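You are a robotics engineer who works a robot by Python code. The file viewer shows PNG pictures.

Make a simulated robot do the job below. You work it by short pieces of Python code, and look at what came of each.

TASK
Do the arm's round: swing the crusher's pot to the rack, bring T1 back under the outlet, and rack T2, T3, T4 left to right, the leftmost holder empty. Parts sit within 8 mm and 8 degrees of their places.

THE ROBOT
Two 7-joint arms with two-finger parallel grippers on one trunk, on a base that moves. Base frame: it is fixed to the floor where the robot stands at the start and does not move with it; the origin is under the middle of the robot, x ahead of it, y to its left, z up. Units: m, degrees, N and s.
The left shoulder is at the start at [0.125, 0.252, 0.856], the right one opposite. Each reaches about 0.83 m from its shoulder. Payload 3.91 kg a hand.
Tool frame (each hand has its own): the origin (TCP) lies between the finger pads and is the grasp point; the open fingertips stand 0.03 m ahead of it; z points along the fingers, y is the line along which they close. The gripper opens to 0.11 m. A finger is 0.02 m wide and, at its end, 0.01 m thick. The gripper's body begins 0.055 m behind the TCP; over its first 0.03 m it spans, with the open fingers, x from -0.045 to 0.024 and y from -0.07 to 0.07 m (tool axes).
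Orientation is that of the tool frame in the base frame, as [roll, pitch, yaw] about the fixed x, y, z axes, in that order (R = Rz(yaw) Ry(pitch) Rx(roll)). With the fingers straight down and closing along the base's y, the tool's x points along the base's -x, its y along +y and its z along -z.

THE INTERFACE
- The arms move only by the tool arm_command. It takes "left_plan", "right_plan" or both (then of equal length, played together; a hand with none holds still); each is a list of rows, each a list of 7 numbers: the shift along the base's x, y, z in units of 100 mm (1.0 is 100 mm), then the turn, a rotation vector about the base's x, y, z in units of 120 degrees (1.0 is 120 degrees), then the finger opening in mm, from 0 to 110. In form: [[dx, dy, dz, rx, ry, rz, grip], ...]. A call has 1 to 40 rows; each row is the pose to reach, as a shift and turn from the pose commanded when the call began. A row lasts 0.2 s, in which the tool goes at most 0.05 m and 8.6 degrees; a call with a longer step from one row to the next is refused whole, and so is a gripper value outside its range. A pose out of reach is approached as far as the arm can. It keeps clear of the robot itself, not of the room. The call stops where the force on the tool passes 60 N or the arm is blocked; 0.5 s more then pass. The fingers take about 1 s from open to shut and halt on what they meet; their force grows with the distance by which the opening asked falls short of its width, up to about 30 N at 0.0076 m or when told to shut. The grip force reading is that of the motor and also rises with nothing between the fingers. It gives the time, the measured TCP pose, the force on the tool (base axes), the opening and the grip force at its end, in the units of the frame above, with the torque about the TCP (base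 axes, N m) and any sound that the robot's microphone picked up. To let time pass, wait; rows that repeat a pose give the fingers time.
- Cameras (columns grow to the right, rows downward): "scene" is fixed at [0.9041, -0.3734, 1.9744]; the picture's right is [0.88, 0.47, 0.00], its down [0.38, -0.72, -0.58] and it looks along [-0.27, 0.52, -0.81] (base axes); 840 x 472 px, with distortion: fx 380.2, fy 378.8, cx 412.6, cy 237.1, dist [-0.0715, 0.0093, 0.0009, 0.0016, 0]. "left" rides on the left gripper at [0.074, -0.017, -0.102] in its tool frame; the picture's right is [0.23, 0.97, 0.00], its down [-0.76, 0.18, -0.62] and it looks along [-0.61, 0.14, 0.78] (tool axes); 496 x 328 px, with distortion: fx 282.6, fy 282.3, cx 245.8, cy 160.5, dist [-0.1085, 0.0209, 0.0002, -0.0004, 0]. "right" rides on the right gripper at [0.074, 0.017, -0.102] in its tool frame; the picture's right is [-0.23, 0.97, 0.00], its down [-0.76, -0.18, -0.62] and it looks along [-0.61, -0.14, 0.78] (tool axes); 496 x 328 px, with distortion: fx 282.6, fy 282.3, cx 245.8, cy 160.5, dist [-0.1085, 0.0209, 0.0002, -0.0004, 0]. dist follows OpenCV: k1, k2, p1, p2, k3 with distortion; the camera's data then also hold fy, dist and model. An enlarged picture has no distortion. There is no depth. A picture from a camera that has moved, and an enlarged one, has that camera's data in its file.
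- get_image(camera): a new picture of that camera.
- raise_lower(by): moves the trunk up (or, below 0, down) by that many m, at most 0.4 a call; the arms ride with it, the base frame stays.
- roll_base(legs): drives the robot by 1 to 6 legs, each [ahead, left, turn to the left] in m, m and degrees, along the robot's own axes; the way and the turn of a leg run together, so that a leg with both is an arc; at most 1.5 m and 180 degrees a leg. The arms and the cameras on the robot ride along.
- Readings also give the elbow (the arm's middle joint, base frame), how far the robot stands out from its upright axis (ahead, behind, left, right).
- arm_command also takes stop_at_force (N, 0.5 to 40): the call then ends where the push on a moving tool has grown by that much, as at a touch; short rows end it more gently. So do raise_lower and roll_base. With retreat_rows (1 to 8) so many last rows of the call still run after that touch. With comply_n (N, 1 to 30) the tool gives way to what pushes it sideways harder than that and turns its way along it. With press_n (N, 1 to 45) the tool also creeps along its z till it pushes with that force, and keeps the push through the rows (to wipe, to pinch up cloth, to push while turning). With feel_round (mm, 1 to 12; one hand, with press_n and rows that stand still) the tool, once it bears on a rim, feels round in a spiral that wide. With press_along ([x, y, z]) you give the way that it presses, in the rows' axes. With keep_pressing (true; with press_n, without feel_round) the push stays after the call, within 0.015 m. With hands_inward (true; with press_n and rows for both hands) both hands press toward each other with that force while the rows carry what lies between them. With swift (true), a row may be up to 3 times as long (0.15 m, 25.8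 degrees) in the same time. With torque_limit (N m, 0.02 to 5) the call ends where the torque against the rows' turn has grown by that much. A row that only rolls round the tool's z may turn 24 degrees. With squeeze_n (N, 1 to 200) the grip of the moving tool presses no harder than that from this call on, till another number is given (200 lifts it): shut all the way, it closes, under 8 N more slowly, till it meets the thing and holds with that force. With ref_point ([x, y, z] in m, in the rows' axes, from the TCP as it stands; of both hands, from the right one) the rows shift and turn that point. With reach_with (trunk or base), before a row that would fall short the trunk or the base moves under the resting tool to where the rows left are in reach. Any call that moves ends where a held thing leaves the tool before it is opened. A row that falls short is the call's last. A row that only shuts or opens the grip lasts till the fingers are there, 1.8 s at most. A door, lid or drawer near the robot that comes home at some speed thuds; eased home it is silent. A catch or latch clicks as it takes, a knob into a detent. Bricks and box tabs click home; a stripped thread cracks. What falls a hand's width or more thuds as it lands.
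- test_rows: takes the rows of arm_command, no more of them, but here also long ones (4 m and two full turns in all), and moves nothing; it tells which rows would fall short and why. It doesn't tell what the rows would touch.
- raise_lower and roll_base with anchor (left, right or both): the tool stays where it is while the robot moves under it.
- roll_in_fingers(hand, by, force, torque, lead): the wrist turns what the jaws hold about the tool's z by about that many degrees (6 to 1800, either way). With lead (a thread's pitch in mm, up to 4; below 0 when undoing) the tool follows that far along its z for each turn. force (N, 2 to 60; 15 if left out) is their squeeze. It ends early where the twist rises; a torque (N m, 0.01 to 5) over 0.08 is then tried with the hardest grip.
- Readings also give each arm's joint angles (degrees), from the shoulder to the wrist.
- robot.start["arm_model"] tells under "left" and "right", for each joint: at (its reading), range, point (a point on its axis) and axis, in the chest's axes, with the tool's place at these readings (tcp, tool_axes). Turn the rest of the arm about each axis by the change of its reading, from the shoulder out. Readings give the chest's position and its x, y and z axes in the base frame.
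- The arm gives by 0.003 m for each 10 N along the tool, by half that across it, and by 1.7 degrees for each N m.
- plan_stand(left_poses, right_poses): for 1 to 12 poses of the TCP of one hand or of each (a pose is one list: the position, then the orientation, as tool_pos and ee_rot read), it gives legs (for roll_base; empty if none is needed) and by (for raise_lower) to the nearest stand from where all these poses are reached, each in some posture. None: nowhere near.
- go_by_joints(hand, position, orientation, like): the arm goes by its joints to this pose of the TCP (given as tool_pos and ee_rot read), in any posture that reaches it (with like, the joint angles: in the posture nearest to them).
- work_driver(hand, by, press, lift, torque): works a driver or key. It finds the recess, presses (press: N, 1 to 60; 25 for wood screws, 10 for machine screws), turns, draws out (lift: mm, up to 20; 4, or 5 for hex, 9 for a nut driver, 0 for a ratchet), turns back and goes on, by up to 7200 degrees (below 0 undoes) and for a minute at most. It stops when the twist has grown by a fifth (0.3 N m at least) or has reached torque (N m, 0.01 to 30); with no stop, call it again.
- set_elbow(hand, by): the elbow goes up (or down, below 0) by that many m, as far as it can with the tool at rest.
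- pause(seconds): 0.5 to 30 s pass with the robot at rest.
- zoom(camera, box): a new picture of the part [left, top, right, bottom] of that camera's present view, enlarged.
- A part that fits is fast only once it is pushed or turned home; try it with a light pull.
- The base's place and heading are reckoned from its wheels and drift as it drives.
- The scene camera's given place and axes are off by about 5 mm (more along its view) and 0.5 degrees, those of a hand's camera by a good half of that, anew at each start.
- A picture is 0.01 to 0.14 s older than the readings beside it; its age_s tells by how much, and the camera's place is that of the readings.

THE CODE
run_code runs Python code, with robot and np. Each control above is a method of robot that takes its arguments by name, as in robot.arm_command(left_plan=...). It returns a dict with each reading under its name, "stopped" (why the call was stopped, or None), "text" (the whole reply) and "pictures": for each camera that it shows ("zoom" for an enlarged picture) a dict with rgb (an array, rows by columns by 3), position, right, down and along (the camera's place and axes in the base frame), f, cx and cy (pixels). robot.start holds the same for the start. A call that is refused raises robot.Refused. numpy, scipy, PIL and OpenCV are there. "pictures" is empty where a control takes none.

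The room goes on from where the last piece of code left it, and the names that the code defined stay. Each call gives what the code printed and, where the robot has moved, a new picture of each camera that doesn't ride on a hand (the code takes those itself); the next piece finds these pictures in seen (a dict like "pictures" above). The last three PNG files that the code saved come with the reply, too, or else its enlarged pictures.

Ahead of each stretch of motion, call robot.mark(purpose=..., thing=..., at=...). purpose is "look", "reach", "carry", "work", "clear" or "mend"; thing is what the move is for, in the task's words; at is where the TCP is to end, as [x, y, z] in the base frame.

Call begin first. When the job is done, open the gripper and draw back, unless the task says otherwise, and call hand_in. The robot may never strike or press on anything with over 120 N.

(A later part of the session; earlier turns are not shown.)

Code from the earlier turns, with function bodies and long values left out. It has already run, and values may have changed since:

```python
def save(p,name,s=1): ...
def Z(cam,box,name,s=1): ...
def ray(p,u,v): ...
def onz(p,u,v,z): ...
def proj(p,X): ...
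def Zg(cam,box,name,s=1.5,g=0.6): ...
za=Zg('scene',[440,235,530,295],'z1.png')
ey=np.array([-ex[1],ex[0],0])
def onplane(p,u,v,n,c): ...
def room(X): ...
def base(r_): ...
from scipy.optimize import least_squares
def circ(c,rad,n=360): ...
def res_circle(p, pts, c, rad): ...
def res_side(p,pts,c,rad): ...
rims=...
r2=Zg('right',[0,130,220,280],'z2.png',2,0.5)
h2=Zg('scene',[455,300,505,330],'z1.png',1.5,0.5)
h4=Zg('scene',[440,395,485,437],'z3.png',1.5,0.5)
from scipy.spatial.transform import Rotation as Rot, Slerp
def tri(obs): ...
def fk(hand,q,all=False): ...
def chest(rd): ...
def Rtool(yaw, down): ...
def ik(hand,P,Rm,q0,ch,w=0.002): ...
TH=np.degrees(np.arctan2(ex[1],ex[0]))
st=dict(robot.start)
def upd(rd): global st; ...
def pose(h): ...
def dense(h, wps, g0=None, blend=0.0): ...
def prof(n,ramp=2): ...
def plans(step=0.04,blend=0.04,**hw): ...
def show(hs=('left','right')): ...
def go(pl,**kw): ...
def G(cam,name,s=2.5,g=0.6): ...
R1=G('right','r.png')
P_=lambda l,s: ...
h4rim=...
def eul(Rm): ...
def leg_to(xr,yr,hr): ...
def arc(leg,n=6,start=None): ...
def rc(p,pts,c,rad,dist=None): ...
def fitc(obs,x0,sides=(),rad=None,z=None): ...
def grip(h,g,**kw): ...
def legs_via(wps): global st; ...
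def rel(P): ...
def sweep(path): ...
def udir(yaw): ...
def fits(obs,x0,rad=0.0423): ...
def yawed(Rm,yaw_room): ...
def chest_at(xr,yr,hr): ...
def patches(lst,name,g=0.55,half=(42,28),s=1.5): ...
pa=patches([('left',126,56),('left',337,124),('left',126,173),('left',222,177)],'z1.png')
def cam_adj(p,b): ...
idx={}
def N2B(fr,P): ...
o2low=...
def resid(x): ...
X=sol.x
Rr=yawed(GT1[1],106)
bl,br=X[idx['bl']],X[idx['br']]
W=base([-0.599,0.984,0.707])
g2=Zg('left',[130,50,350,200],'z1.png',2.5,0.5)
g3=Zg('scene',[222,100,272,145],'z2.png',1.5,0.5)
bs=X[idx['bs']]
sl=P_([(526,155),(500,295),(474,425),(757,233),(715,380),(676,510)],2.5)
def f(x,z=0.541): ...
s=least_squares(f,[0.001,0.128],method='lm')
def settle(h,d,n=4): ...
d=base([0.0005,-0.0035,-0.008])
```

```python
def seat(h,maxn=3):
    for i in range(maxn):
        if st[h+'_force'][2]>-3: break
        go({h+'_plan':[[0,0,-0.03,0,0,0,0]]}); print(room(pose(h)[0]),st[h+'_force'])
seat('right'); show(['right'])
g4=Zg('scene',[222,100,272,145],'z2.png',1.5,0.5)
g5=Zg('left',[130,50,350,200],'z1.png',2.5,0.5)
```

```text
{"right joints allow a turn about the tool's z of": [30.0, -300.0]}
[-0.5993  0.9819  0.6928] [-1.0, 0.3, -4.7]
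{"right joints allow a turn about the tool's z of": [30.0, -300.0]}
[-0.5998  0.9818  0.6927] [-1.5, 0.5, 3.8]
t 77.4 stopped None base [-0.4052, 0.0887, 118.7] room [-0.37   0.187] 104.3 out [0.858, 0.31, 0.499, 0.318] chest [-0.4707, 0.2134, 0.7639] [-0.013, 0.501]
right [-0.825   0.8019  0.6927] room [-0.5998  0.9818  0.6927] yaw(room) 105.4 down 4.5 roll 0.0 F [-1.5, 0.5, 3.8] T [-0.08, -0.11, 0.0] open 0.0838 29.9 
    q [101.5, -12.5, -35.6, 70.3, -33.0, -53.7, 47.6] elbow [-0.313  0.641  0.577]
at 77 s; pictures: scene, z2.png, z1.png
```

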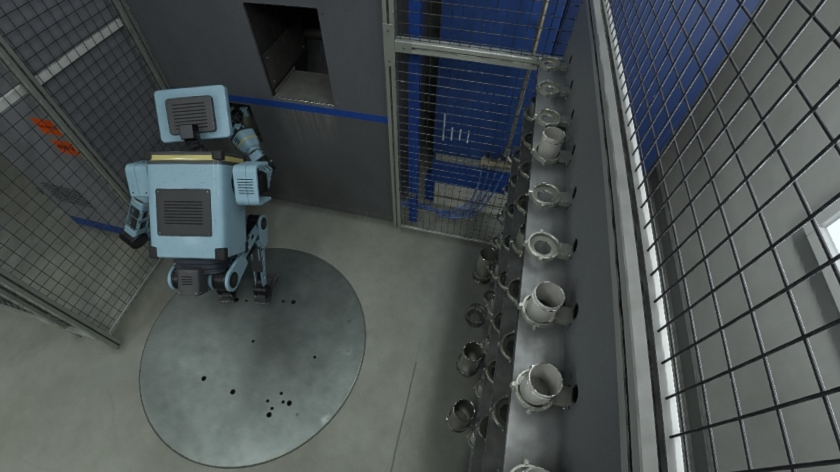

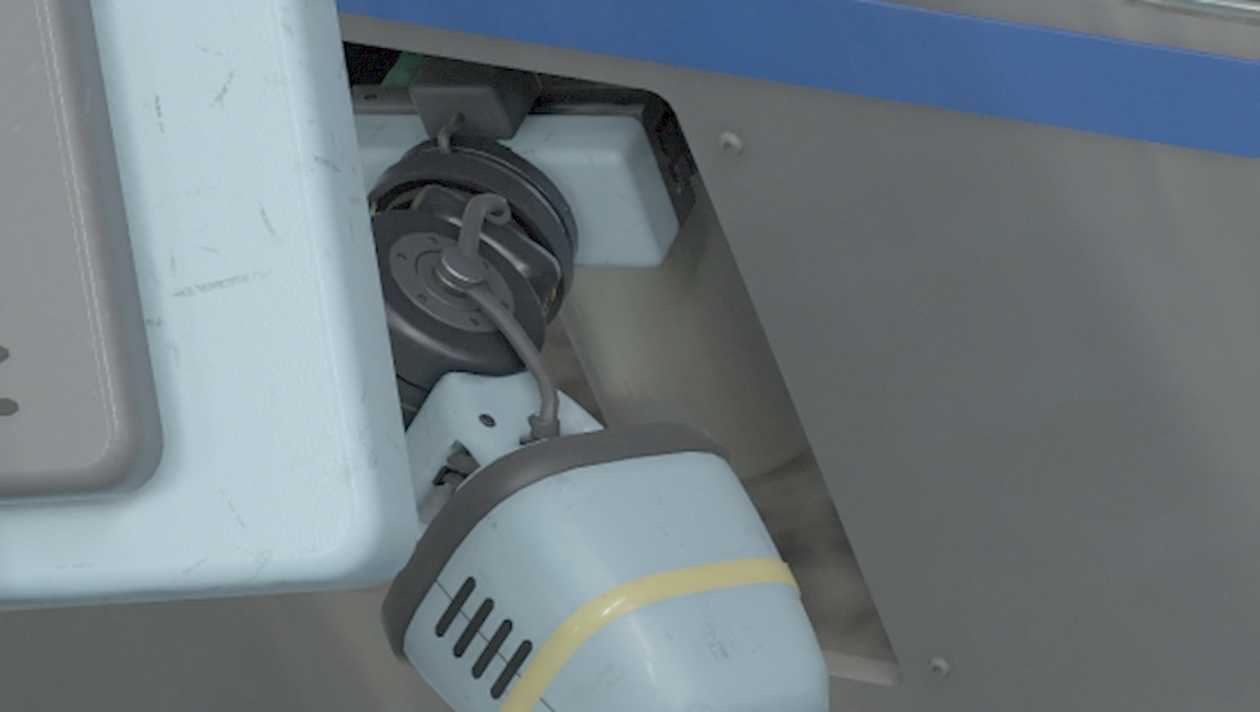

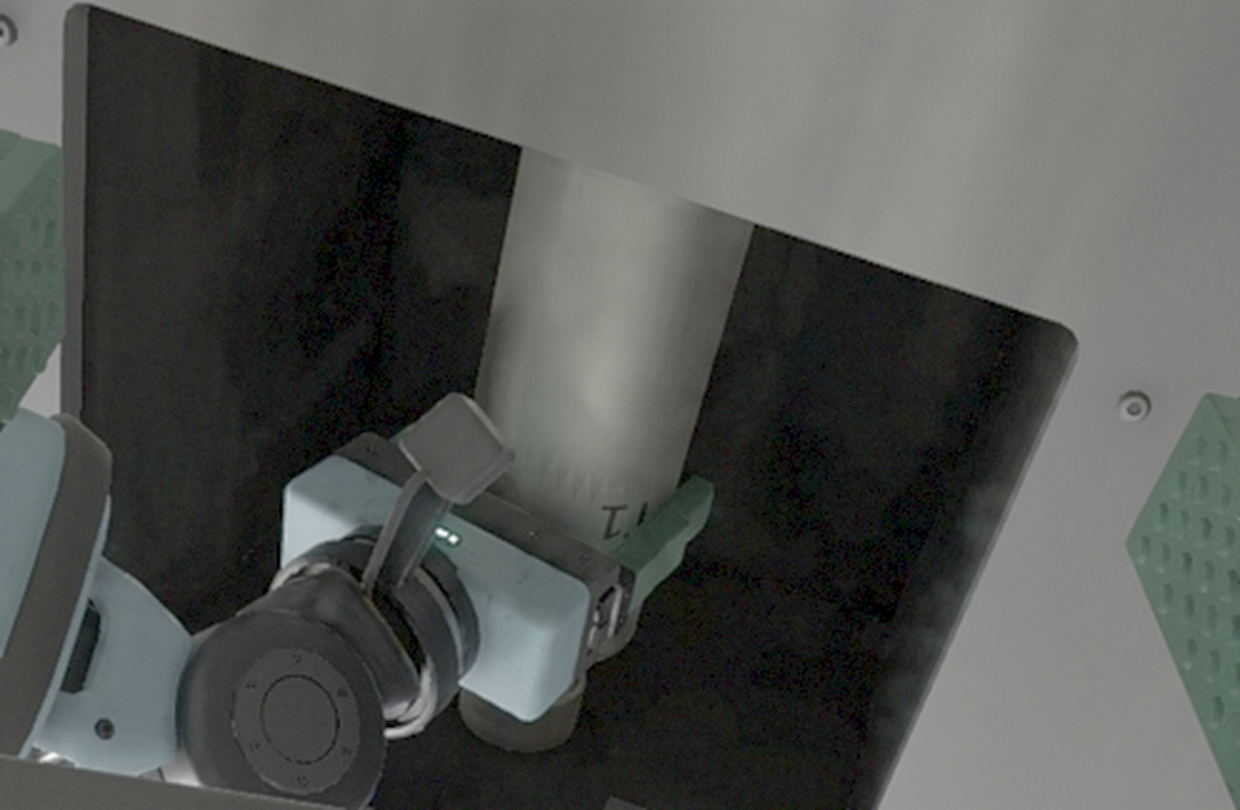

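```python
p=room(pose('right')[0]); W=base(p-0.21*udir(105.5)+[0,0,0.003])
robot.mark(purpose='clear',thing="T1",at=W.tolist())
grip('right',110)
go(plans(step=0.03,right=[(W,None,110)])); show(['right'])
g6=Zg('left',[180,140,264,196],'z1.png',2.5,0.5)
R21=G('right','r.png',2.5,0.5)
u,v=proj(R21,base([-0.599,0.983,0.775]))[0]
g7=Zg('right',[u-60,v-40,u+60,v+40],'z2.png',2.5,0.5)
g8=Zg('scene',[232,108,264,134],'z3.png',1.5,0.5)
```

```text
{'left_mean force': [-0.15, 0.1, -0.06], 'right_mean force': [-0.11, 0.12, -0.63], "right joints allow a turn about the tool's z of": [30.0, -300.0]}
{"right joints allow a turn about the tool's z of": [30.0, -300.0]}
t 81.9 stopped None base [-0.4052, 0.0887, 118.7] room [-0.37   0.187] 104.3 out [0.648, 0.31, 0.499, 0.315] chest [-0.4708, 0.2136, 0.7636] [-0.013, 0.501]
right [-0.719   0.6209  0.6902] room [-0.5421  0.7801  0.6902] yaw(room) 105.5 down 4.7 roll -0.0 F [-0.7, -0.1, 0.3] T [0.0, 0.0, 0.01] open 0.1098 0.0 
    q [78.7, -9.6, -48.2, 116.9, -41.7, -80.4, 35.7] elbow [-0.284  0.559  0.482]
at 82 s; pictures: scene, r.png, z2.png, z3.png
```

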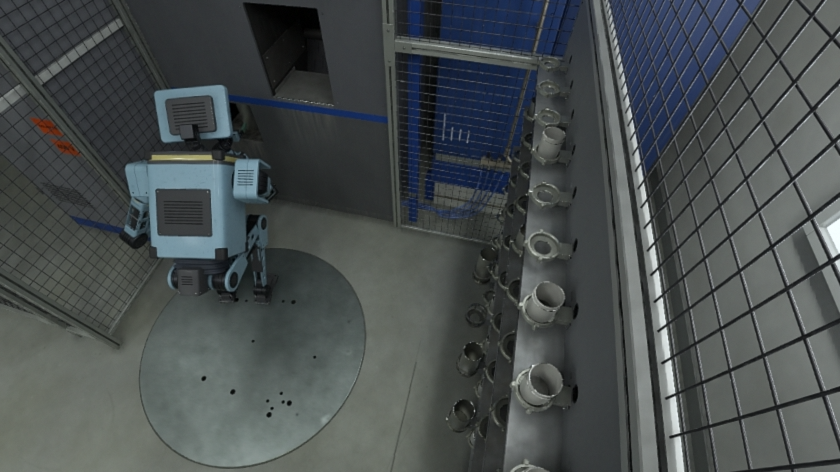

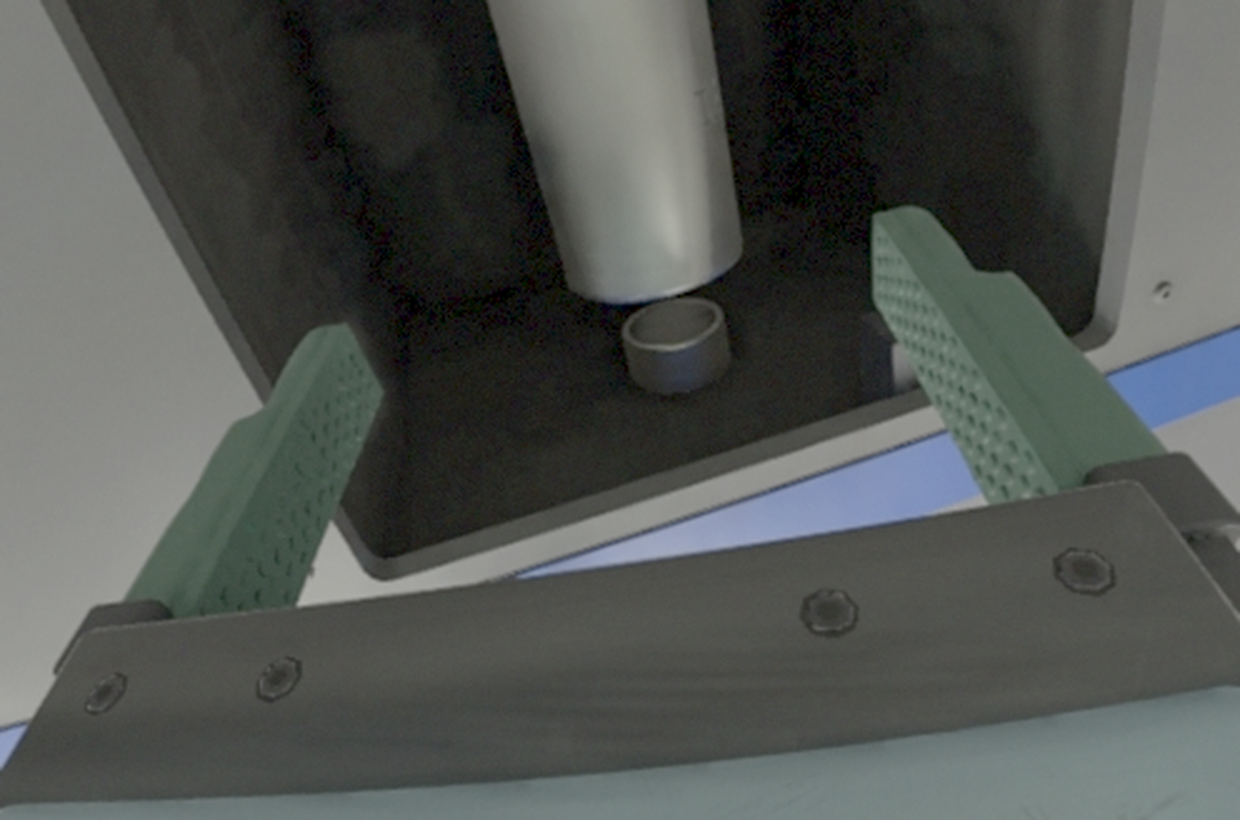

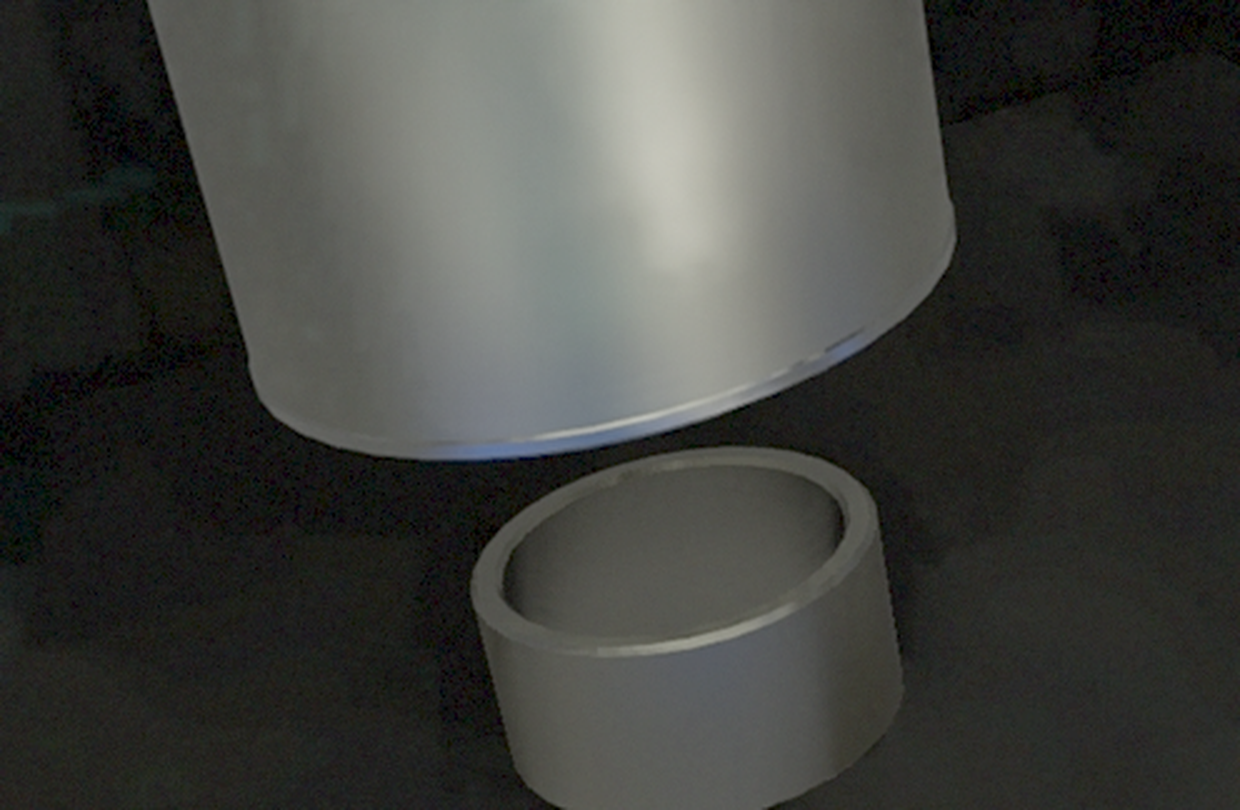

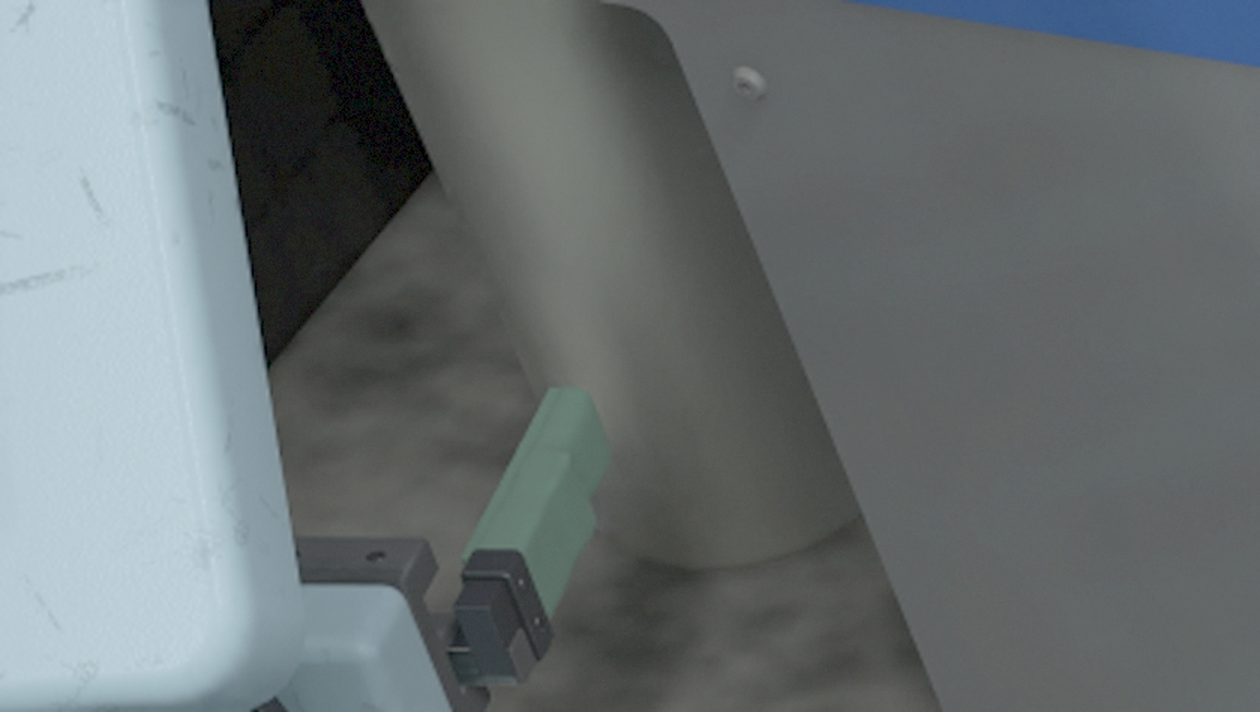

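```python
g9=Zg('left',[175,130,275,196],'z1.png',2.5,0.5)
o3low=P_([(471,590),(500,530),(570,485),(660,455),(750,447),(830,462),(877,520),(850,575),(770,622),(680,650),(600,657),(510,638)],2.5)
r3=P_([(248,365),(275,415),(350,450),(460,461),(570,451),(690,424),(800,383),(900,322),(955,240)],2.5)
print('outlet'); fitc([(cam_adj(g7,br),o3low),(cam_adj(pa[3],bl),o2low)],[*base([-0.599,0.984,0.794]),0.026])
print('rim'); fitc([(cam_adj(g7,br),r3)],[*base([-0.599,0.984,0.76]),0.0425],[(cam_adj(g5,bl),P_([(521,150),(497,285),(476,395),(753,228),(715,360),(682,478)],2.5))])
fb=P_([(600,528),(650,558),(720,569),(790,553),(858,517)],1.5)
s=least_squares(lambda x:rc(cam_adj(g8,bs),fb,N2B(X[idx['sc']],[*x,0.5287]),0.0414)+res_side(cam_adj(g8,bs),P_([(362,5),(432,165),(535,385)],1.5),N2B(X[idx['sc']],[*x,0]),0.042),[0.001,0.128],method='lm'); print('scene',s.x,s.fun)
```

```text
outlet
room [-0.6001  0.9793  0.7906] r 0.0260 rms 0.0007 max 0.0013
rim
room [-0.5984  0.9793  0.7554] r 0.0423 rms 0.0002 max 0.0005
scene [0.002  0.1289] [ 0.0002  0.0008 -0.0004  0.0001 -0.0004  0.0007  0.0008 -0.0007]
at 82 s; pictures: z1.png
```

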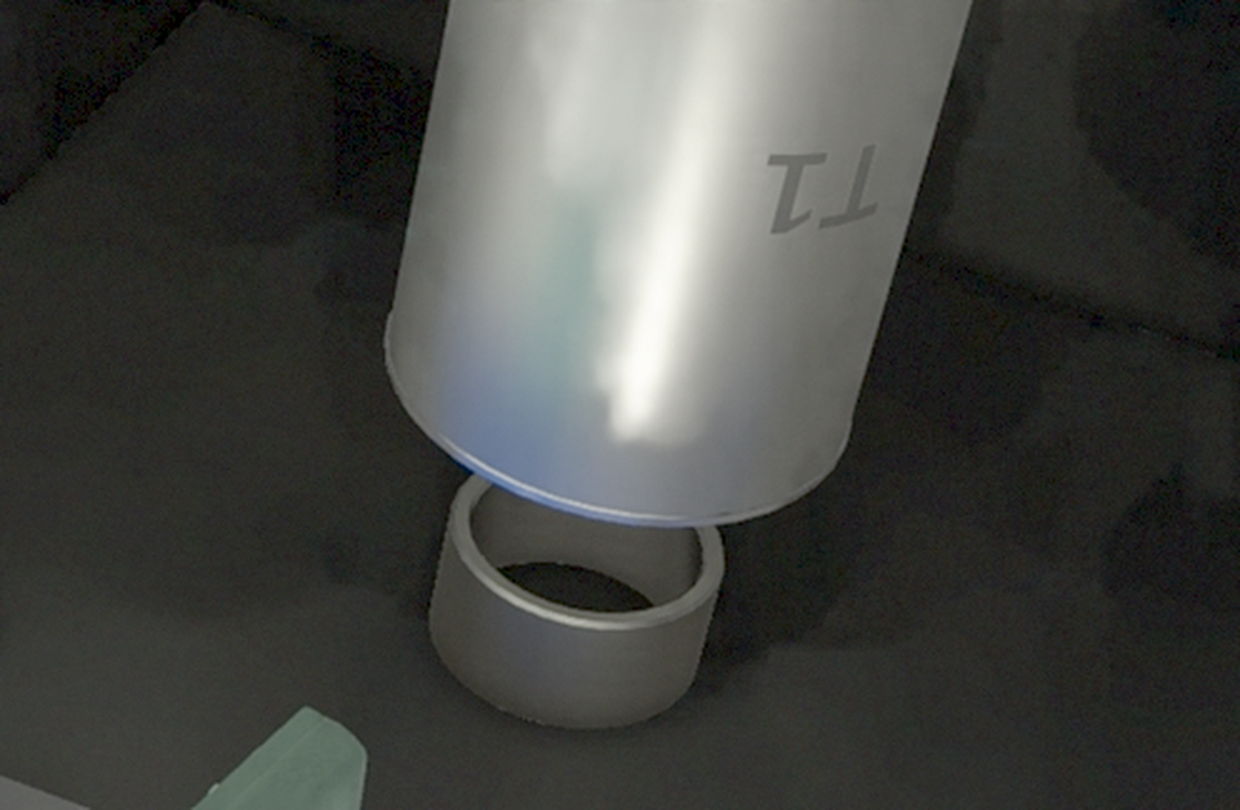

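```python
stand=(0.305,-0.115,2)
for n,P,y in [('H4',[0.925,-0.208,0.29],-33),('H2',[0.91,0.298,0.29],18),('H1',[0.903,0.55,0.29],38)]:
    for dz in (0,0.09):
        q,e,er,el=ik('left',base(P)+[0,0,dz],Rtool(TH+y,5),np.array([55,5,-10,60,0,20,0.]),chest_at(*stand)); print(n,q.round(0),round(e,4),round(er,2),room(el))
def body(a,l,z):
    x,y,h=st['robot x, y, heading']; return np.array([x,y,z])+a*udir(h)+l*udir(h+90)
hd=st['robot x, y, heading'][2]
pl=plans(step=0.04,blend=0.08,left=[(body(0.42,0.20,0.35),Rtool(hd-20,32),110)],right=[(body(0.53,-0.16,0.58),Rtool(hd+8,15),110),(body(0.39,-0.29,0.36),Rtool(hd+14,36),110)])
print(robot.test_rows(**pl)['text'],len(pl['left_plan']))
```

```text
H4 [ 58. -13. -31.  55.  -5.  15.  -1.] 0.0 0.0 [0.5346 0.0512 0.4377]
H4 [ 53. -11. -34.  79.  -2.  -5.  -3.] 0.0 0.0 [0.5098 0.0636 0.4289]
H2 [44.  0. 15. 79.  3. 10. -2.] 0.0 0.0 [0.455  0.1508 0.4148]
H2 [40. -0. 16. 99. -1. -7.  2.] 0.0 0.0 [0.4368 0.145  0.415 ]
H1 [61. 19. 27. 47. 12. 18. -1.] 0.0 0.0 [0.5415 0.2629 0.4517]
H1 [55. 15. 33. 73.  3. -3.  5.] 0.0 0.0 [0.5145 0.243  0.4374]
right hand would fall short: row 6, 7, 8, 9, 10, 11, 12, 13, 14, 15 (row 6: joint 4 at its end (1 is at the shoulder); short by 0.009 m and 1.0 degrees; another posture of the arm reaches the last pose; with reach_with the robot looks for a place from which the rows are in reach) 15
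at 82 s; pictures: scene
```

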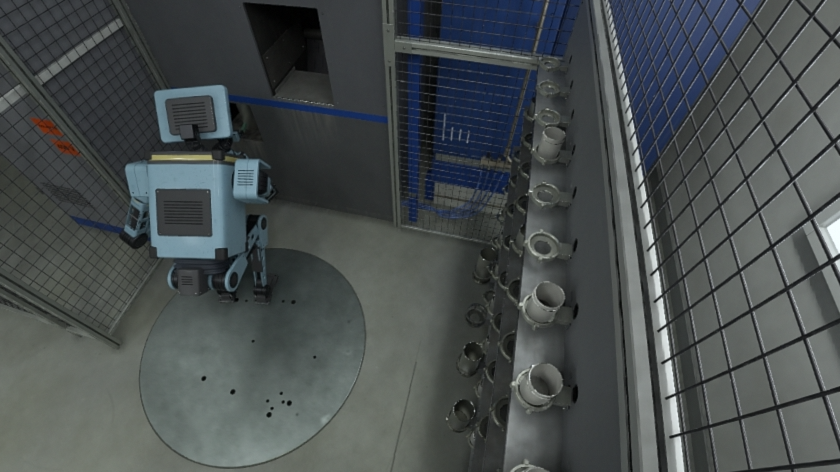

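```python
pl=plans(step=0.04,blend=0.08,left=[(body(0.42,0.20,0.35),Rtool(hd-20,32),110)],right=[(body(0.55,-0.10,0.48),Rtool(hd+10,18),110),(body(0.41,-0.28,0.33),Rtool(hd+14,36),110)])
t=robot.test_rows(**pl)['text']; print(t,len(pl['left_plan']))
if t.startswith('every'):
    robot.mark(purpose='reach',thing="T2",at=base([0.92,-0.21,0.29]).tolist())
    go(pl); show()
    legs,path=legs_via([stand]); print(legs); sweep(path)
```

```text
every row is in reach 16
{"left joints allow a turn about the tool's z of": [270.0, -110.0], "right joints allow a turn about the tool's z of": [210.0, -280.0]}
t 85.9 stopped None base [-0.4052, 0.0887, 118.7] room [-0.37   0.187] 104.3 out [0.479, 0.31, 0.47, 0.6] chest [-0.4711, 0.2127, 0.7627] [-0.013, 0.501]
left [-0.7829  0.3607  0.348 ] room [-0.6687  0.544   0.348 ] yaw(room) 84.4 down 31.7 roll 0.2 F [1.3, 0.6, -0.3] T [0.02, -0.01, -0.02] open 0.1097 0.0 
    q [10.7, 27.5, -15.1, 131.1, -2.9, -30.2, 16.9] elbow [-0.753  0.086  0.493]
right [-0.3557  0.5804  0.3307] room [-0.2002  0.6506  0.3307] yaw(room) 118.4 down 35.9 roll 0.0 F [0.6, 0.2, 0.1] T [0.02, -0.02, 0.01] open 0.1098 0.1 
    q [14.2, 55.9, -26.7, 128.9, -31.4, -35.2, 71.3] elbow [0.118 0.381 0.57 ]
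[[0.187601909151688, -0.8269561668937997, -102.30547747743722]]
-0.24 0.23 87 | x -0.71..0.37 y -0.09..0.74
-0.10 0.24 70 | x -0.55..0.50 y -0.14..0.78
0.04 0.20 53 | x -0.36..0.59 y -0.20..0.73
0.16 0.12 36 | x -0.24..0.73 y -0.34..0.61
0.25 0.01 19 | x -0.13..0.81 y -0.54..0.47
0.30 -0.12 2 | x -0.01..0.80 y -0.71..0.36
at 86 s; pictures: scene
```

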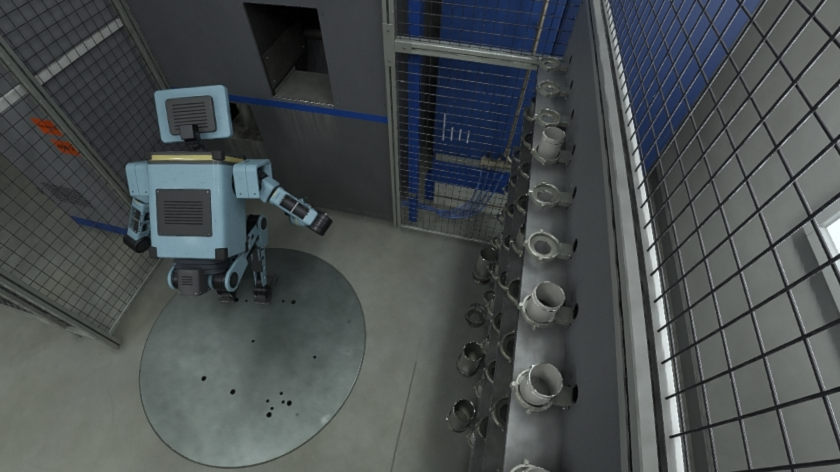

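```python
print('wall end',room(onz(R1,170/2.5,65/2.5,0)))
print('hose shadow',room(onz(r2,470/2,105/2,0)))
for u,v in [(425,110),(300,270),(30,600)]:
    print([room(onplane(r2,u/2,v/2,ey,y)) for y in (-0.75,-0.82,-0.9)])
for u,v in [(292,137),(0,290),(0,465)]: print('cab',room(onplane(r2,u/2,v/2,ey,-0.95)))
a=Zg('scene',[205,92,275,145],'z1.png',1.5,0.5)
legs,path=legs_via([(0.0,0.03,45),(0.305,-0.105,2)]); print(legs); sweep(path)
```

```text
wall end [ 1.0242 -0.787   0.    ]
hose shadow [ 0.501  -0.8617  0.    ]
[array([ 0.4432, -0.75  ,  0.1395]), array([ 0.4664, -0.82  ,  0.0705]), array([ 0.4929, -0.9   , -0.0083])]
[array([ 0.4419, -0.75  ,  0.2534]), array([ 0.4649, -0.82  ,  0.202 ]), array([ 0.4912, -0.9   ,  0.1432])]
[array([ 0.4373, -0.75  ,  0.4036]), array([ 0.4596, -0.82  ,  0.3754]), array([ 0.4851, -0.9   ,  0.343 ])]
cab [ 0.4548 -0.95    0.0339]
cab [ 0.4023 -0.95    0.211 ]
cab [ 0.4541 -0.95    0.2792]
[[-0.05546299744633349, -0.41704847830771963, -59.30547747743723], [0.23126141239185324, -0.2512772298603673, -43.0]]
-0.30 0.19 94 | x -0.77..0.29 y -0.14..0.70
-0.23 0.18 85 | x -0.70..0.37 y -0.15..0.70
-0.16 0.16 75 | x -0.63..0.44 y -0.21..0.70
-0.10 0.12 65 | x -0.54..0.48 y -0.26..0.67
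-0.05 0.08 55 | x -0.45..0.50 y -0.32..0.62
0.00 0.03 45 | x -0.40..0.57 y -0.37..0.55
0.06 0.02 38 | x -0.34..0.63 y -0.43..0.52
0.11 0.01 31 | x -0.28..0.69 y -0.48..0.48
0.17 -0.01 24 | x -0.22..0.73 y -0.54..0.43
0.22 -0.03 16 | x -0.15..0.77 y -0.60..0.42
0.26 -0.07 9 | x -0.08..0.79 y -0.65..0.40
0.30 -0.10 2 | x -0.01..0.80 y -0.70..0.37
at 86 s; pictures: z1.png
```

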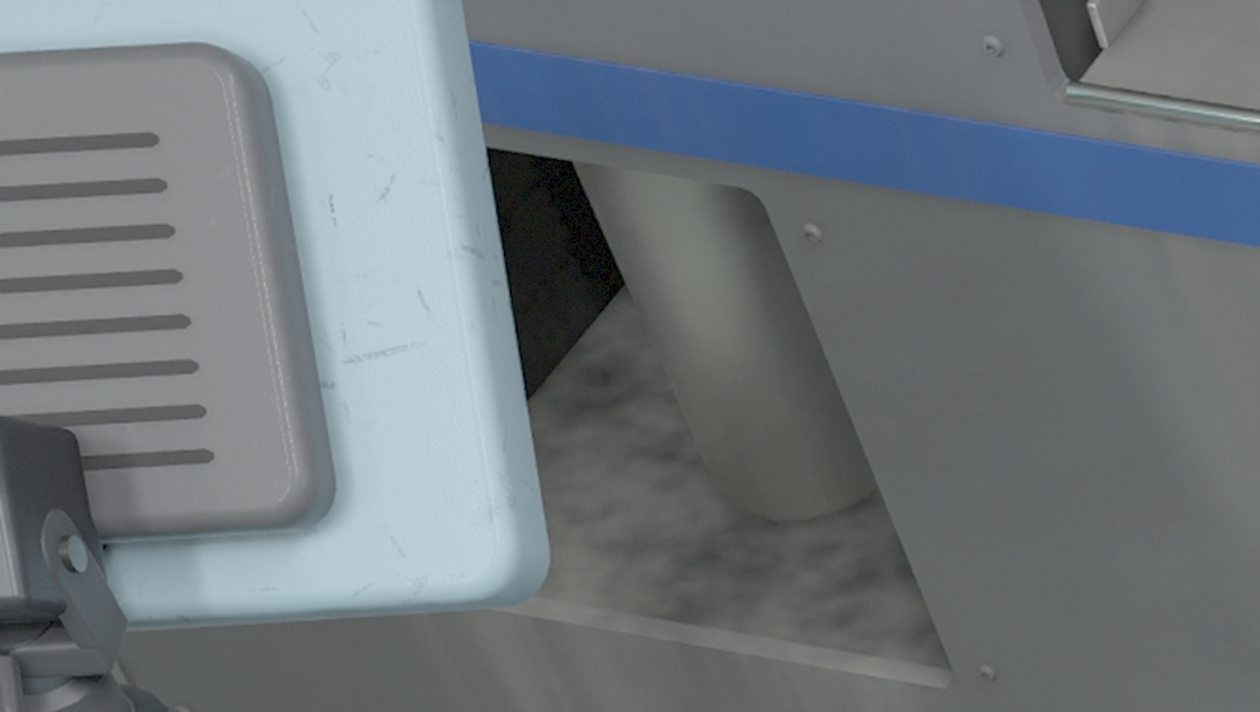

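```python
robot.mark(purpose='reach',thing="T2",at=base([0.92,-0.21,0.29]).tolist())
upd(robot.set_elbow(hand='right',by=-0.12)); show(['right'])
legs,path=legs_via([(0.0,0.03,45),(0.305,-0.11,2)])
upd(robot.roll_base(legs=legs)); show()
L22=G('left','l.png',2.5,0.6); R22=G('right','r.png',2.5,0.6)
```

```text
t 88.2 stopped None base [-0.4052, 0.0887, 118.7] room [-0.37   0.187] 104.3 out [0.479, 0.31, 0.47, 0.382] chest [-0.4704, 0.2134, 0.7647] [-0.013, 0.501]
right [-0.3559  0.5807  0.3308] room [-0.2004  0.6509  0.3308] yaw(room) 118.7 down 36.0 roll 0.1 F [0.3, 0.0, 0.1] T [-0.01, -0.01, 0.02] open 0.1098 0.0 
    q [5.6, 5.8, 9.2, 128.7, 34.5, -37.1, -30.1] elbow [-0.072  0.214  0.486]
t 94.9 stopped None base [0.3046, -0.0311, 15.6] room [ 0.287 -0.106] 1.2 out [0.479, 0.31, 0.47, 0.381] chest [0.4425, 0.0073, 0.7641] [-0.013, 0.501]
left [0.6574 0.278  0.3501] room [0.7059 0.1058 0.3501] yaw(room) -18.8 down 31.7 roll 0.1 F [-0.1, -0.5, 0.8] T [0.01, 0.02, -0.02] open 0.1097 0.1 
    q [10.8, 27.5, -15.1, 131.0, -2.8, -30.3, 16.9] elbow [0.28  0.293 0.492]
right [ 0.7752 -0.1868  0.3294] room [ 0.7044 -0.3736  0.3294] yaw(room) 15.5 down 35.9 roll -0.0 F [-0.4, 0.5, -0.2] T [0.02, -0.01, 0.0] open 0.1098 0.1 
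    q [5.6, 5.9, 9.1, 128.7, 34.3, -37.1, -29.9] elbow [ 0.25  -0.402  0.48 ]
at 95 s; pictures: scene, l.png, r.png
```

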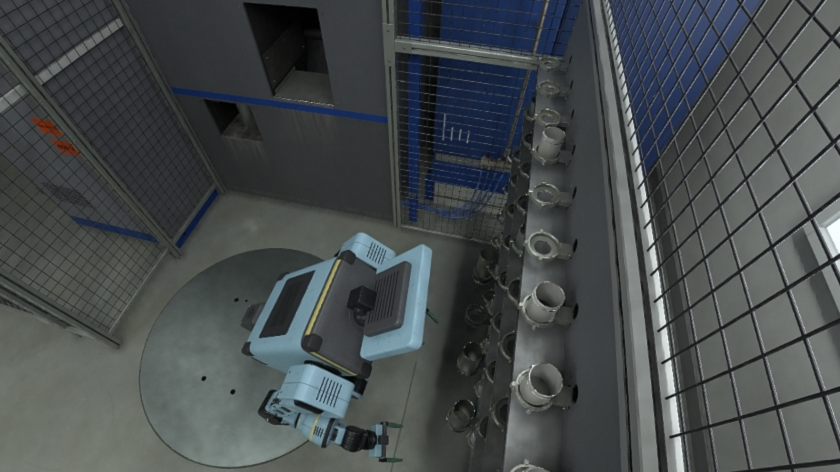

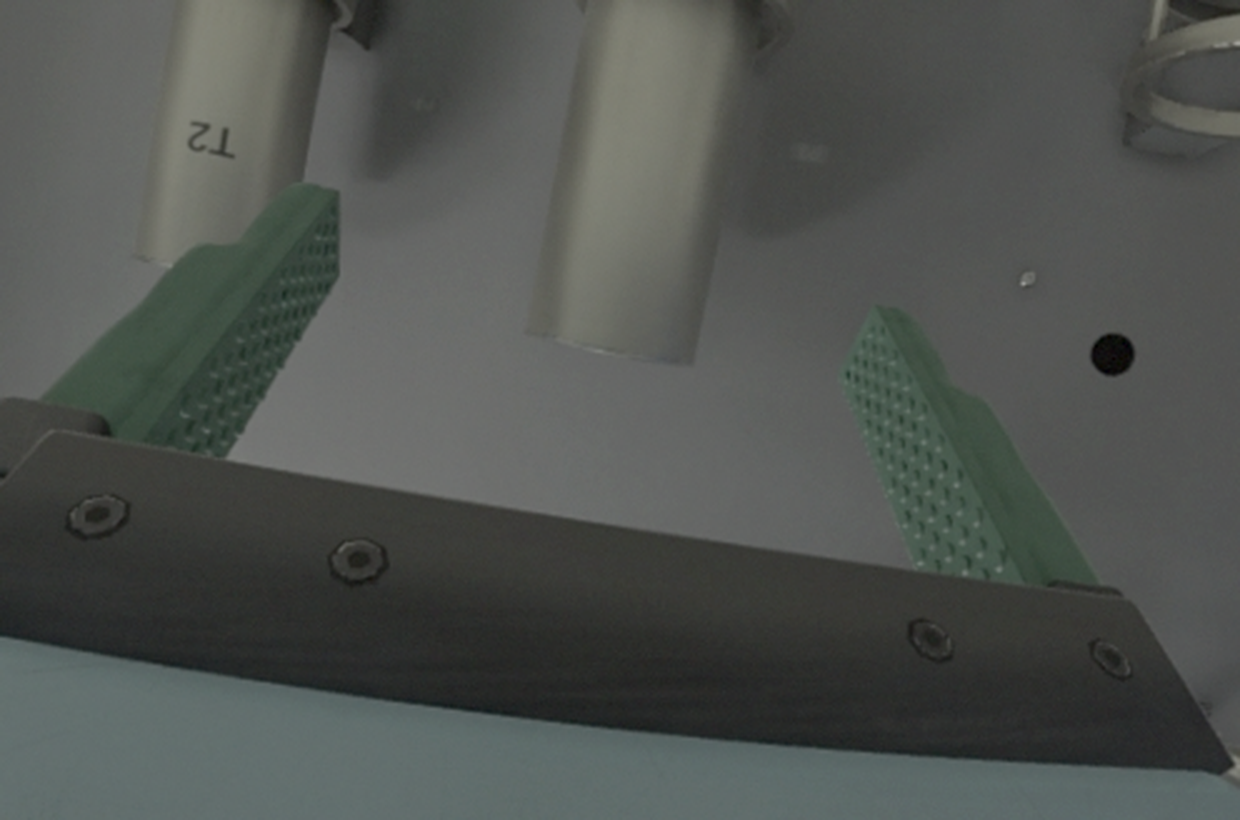

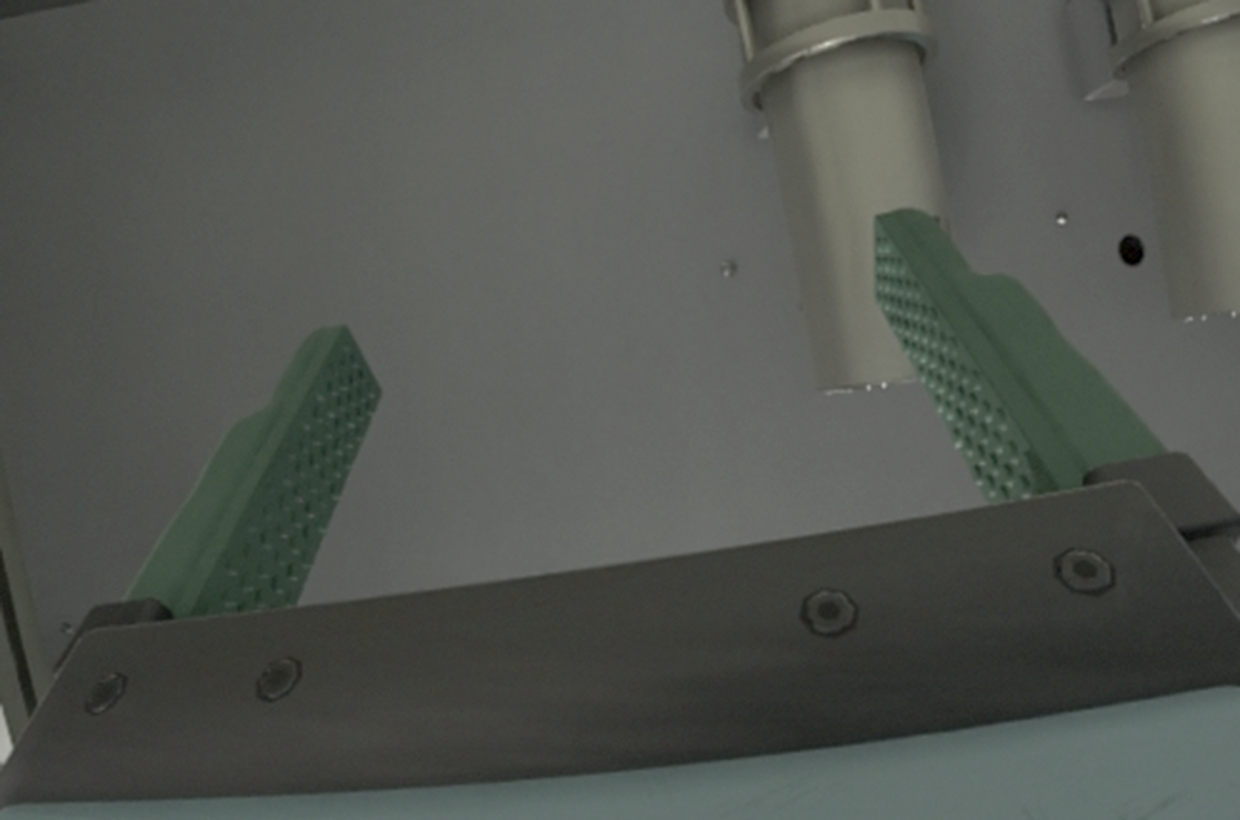

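```python
Lc=cam_adj(L22,bl); Rc=cam_adj(R22,br); Q=lambda l:P_(l,2.5)-0.3
t2s=[(Lc,Q([(178,5),(158,130),(138,245),(329,35),(316,110),(305,175)])),(Rc,Q([(763,110),(790,245),(816,380),(922,65),(934,140),(944,205)]))]
cT2=fits(t2s,[0.92,-0.21,0])
cT3=fits([(Lc,Q([(585,15),(556,170),(528,320),(753,60),(720,230),(694,350)])),(Rc,Q([(1128,85),(1150,200),(1172,305)]))],[0.92,0.04,0])
cH2,_=fitc([(Lc,Q([(1122,100),(1135,72),(1170,53),(1230,42),(1150,128),(1200,139),(1235,139)]))],[*base([0.91,0.29,0.196]),0.0533],z=0.196,rad=0.0533)
print('scene rings'); fitc([(h2,P_([(331,300),(370,190),(450,125),(540,107),(650,135),(735,205),(778,320),(750,425),(660,500),(565,520),(460,495),(370,415)],1.5))],[*base([0.907,0.258,0.2]),0.055],z=0.196)
fitc([(h4,P_([(480,188),(420,245),(385,370),(402,470),(470,570),(580,602),(690,580),(755,510),(779,420)],1.5))],[*base([0.907,-0.24,0.2]),0.055],z=0.196)
print('scene rims'); fitc([(h4,h4rim)],[*base([0.907,-0.24,0.358]),0.0425],z=0.358); fitc([(za,P_(rims['H1'][1],1.5))],[*base([0.907,0.52,0.358]),0.0425],z=0.358)
dv=cT3-cT2; cH2=cT2+2*dv; cH1=cT2+3*dv; print(cH2,cH1)
zz=lambda c,z:np.array([c[0],c[1],z])
def rowsfor(h,poses):
    p0,R0=pose(h); return {h+'_plan':[[*((base(P)-p0)*10),*(np.degrees(Rot.from_matrix(Rtool(TH+y,5)@R0.T).as_rotvec())/120),110] for P,y in poses]}
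seq=[(zz(cT2,.295)-0.11*udir(-30),-30),(zz(cT2,.295),-30),(zz(cT2,.39),-30),(zz(cT2,.39)+[-0.12,0.08,0],-25),(zz(cH2,.39)+[-0.12,-0.08,0],12),(zz(cH2,.39),18),(zz(cH2,.295),18),(zz(cH2,.295)-0.13*udir(18),18),(zz(cH1,.295)-0.15*udir(36),36),(zz(cH1,.295),36),(zz(cH1,.39),36)]
print(robot.test_rows(**rowsfor('left',seq))['text'])
print(ik('left',base(zz(cH1,.295)),Rtool(TH+36,5),np.array([55,5,10,60,0,20,0.]),chest(st)))
```

```text
axis [ 0.9356 -0.1915] max 0.0016
axis [0.9254 0.0557] max 0.0015
room [0.9033 0.3117 0.196 ] r 0.0533 rms 0.0012 max 0.0020
scene rings
room [0.908 0.271 0.196] r 0.0530 rms 0.0006 max 0.0011
room [ 0.908  -0.2389  0.196 ] r 0.0534 rms 0.0010 max 0.0021
scene rims
room [ 0.9095 -0.2376  0.358 ] r 0.0425 rms 0.0004 max 0.0012
room [0.9105 0.5297 0.358 ] r 0.0419 rms 0.0002 max 0.0005
[0.9151 0.3029 0.    ] [0.9049 0.55   0.    ]
every row is in reach
(array([61.6253, 18.473 , 27.7022, 46.6244,  7.0716, 16.9314,  2.6754]), np.float64(1.0249150702071176e-07), np.float64(1.7191597575711562e-05), array([0.4516, 0.3951, 0.4536]))
at 95 s; pictures: scene
```

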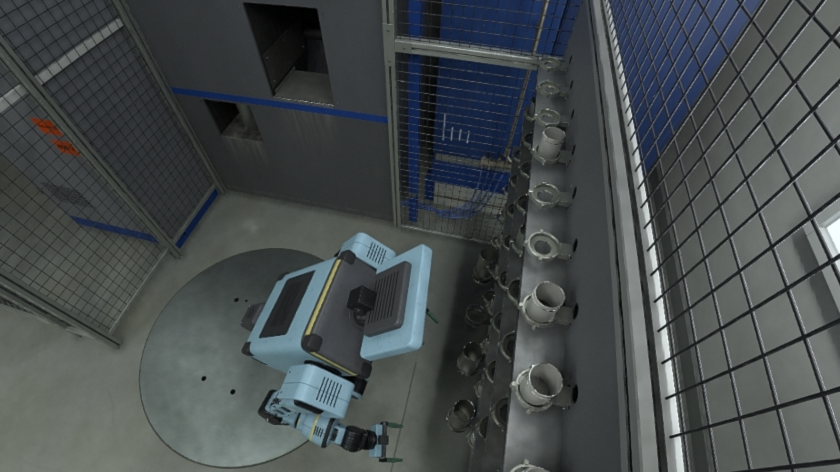

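```python
Rl=Rtool(TH-31,5); W=base(zz(cT2,.292)-0.10*udir(-31))
robot.mark(purpose='reach',thing="T2",at=base(zz(cT2,.292)).tolist())
go(plans(step=0.04,left=[(W,Rl,110)])); show(['left'])
L23=G('left','l.png',2.5,0.6)
```

```text
{"left joints allow a turn about the tool's z of": [130.0, -50.0]}
t 99.3 stopped None base [0.3049, -0.0312, 15.6] room [ 0.288 -0.106] 1.2 out [0.62, 0.31, 0.359, 0.381] chest [0.4429, 0.0071, 0.7637] [-0.013, 0.501]
left [0.8579 0.0761 0.2901] room [ 0.8499 -0.1396  0.2901] yaw(room) -31.0 down 5.2 roll -0.3 F [-0.4, 0.2, -0.6] T [0.01, -0.02, -0.02] open 0.1097 0.1 
    q [56.6, 9.3, -57.3, 76.0, -103.9, -23.2, 121.2] elbow [0.503 0.178 0.424]
at 99 s; pictures: scene, l.png
```

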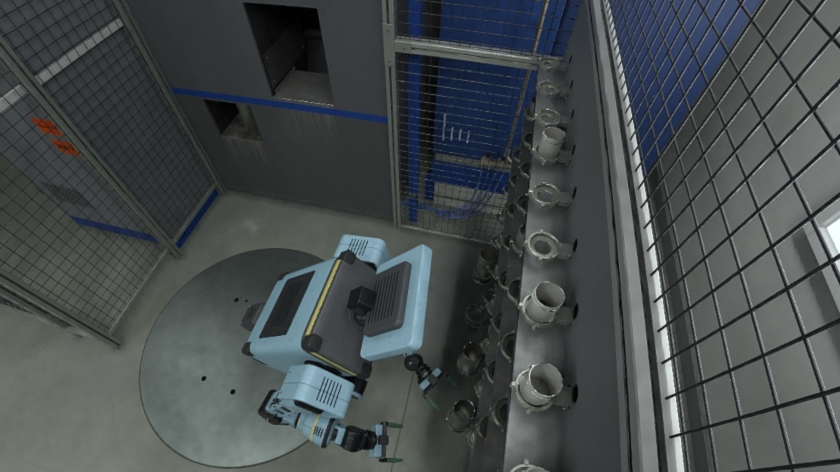

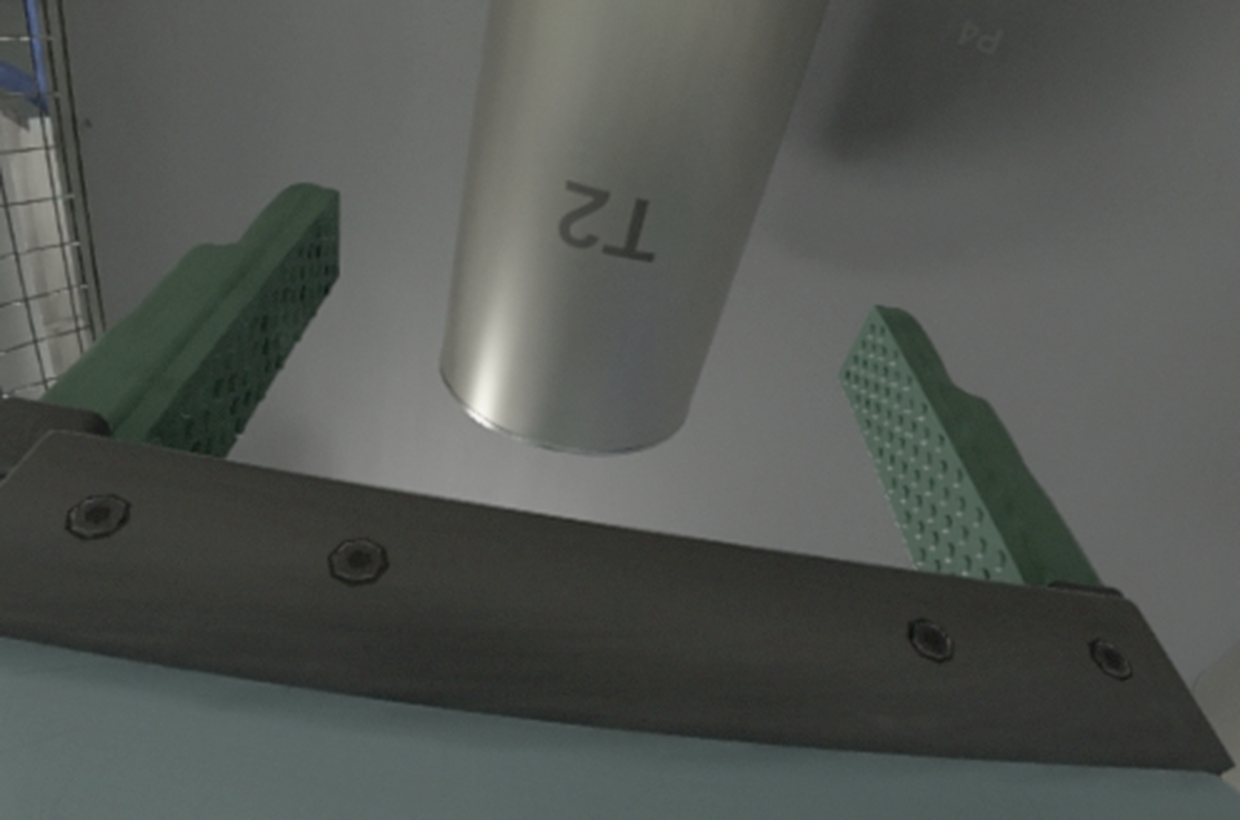

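```python
sd=Q([(489,5),(466,190),(442,355),(826,5),(755,215),(688,410)])
fits([(cam_adj(L23,bl),sd)],cT2); c=fits([(cam_adj(L23,bl),sd)]+t2s,cT2)
W=base(zz(c,.291)-0.002*udir(-31))
t=robot.test_rows(**plans(step=0.025,blend=0,left=[(W,Rl,110),(W+[0,0,0.095],Rl,110)]))['text']; print(t)
def pick(h,W,Rm,thing):
    robot.mark(purpose='reach',thing=thing,at=W.tolist())
    go(plans(step=0.025,**{h:[(W,Rm,110)]})); show([h])
    assert st['stopped'] is None and np.linalg.norm(pose(h)[0]-W)<0.005
    grip(h,0); show([h]); g=pose(h); G(h,'l0.png',2,0.6)
    assert 0.08<st[h+'_opening']<0.09
    U=g[0]+[0,0,0.092]
    robot.mark(purpose='carry',thing=thing,at=U.tolist())
    go(plans(step=0.015,**{h:[(U,None,0)]})); show([h]); G(h,'l.png',2,0.6)
    return g
if t.startswith('every'):
    GT2=pick('left',W,Rl,'T2'); R24=G('right','r.png',2.5,0.6)
```

```text
axis [ 0.9356 -0.1916] max 0.0006
axis [ 0.9356 -0.1915] max 0.0017
every row is in reach
{"left joints allow a turn about the tool's z of": [330.0, -40.0]}
t 100.9 stopped None base [0.3049, -0.0312, 15.6] room [ 0.288 -0.106] 1.2 out [0.701, 0.31, 0.315, 0.381] chest [0.4429, 0.0071, 0.7637] [-0.013, 0.501]
left [0.952  0.0481 0.2946] room [ 0.9341 -0.1901  0.2946] yaw(room) -31.1 down 4.8 roll 0.1 F [-0.1, 0.0, -0.3] T [-0.02, 0.01, -0.01] open 0.1097 0.1 
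    q [72.3, -2.5, -63.4, 51.8, -107.6, -26.3, 135.0] elbow [0.587 0.112 0.453]
{'left_mean force': [0.82, 0.84, 0.52], 'right_mean force': [0.02, -0.14, 0.01], "left joints allow a turn about the tool's z of": [330.0, -40.0]}
t 102.0 stopped None base [0.3049, -0.0312, 15.6] room [ 0.288 -0.106] 1.2 out [0.695, 0.31, 0.314, 0.381] chest [0.4429, 0.0071, 0.7637] [-0.013, 0.501]
left [0.9518 0.0487 0.2938] room [ 0.934  -0.1894  0.2938] yaw(room) -30.8 down 4.4 roll 0.1 F [1.8, 2.0, 1.9] T [-0.11, -0.12, 0.03] open 0.0848 30.1 
    q [72.5, -2.4, -63.9, 51.4, -107.9, -27.1, 135.9] elbow [0.592 0.108 0.452]
{"left joints allow a turn about the tool's z of": [320.0, -40.0]}
t 104.2 stopped None base [0.3049, -0.0312, 15.6] room [ 0.288 -0.106] 1.2 out [0.695, 0.31, 0.318, 0.381] chest [0.4436, 0.0068, 0.765] [-0.013, 0.501]
left [0.952  0.0476 0.3861] room [ 0.9339 -0.1906  0.3861] yaw(room) -30.9 down 5.1 roll 0.2 F [-0.3, 1.2, -8.1] T [0.0, -0.02, 0.01] open 0.0848 29.5 
    q [63.9, -1.5, -47.7, 76.9, -62.7, -14.9, 74.2] elbow [0.553 0.122 0.438]
at 104 s; pictures: scene, l0.png, l.png, r.png
```

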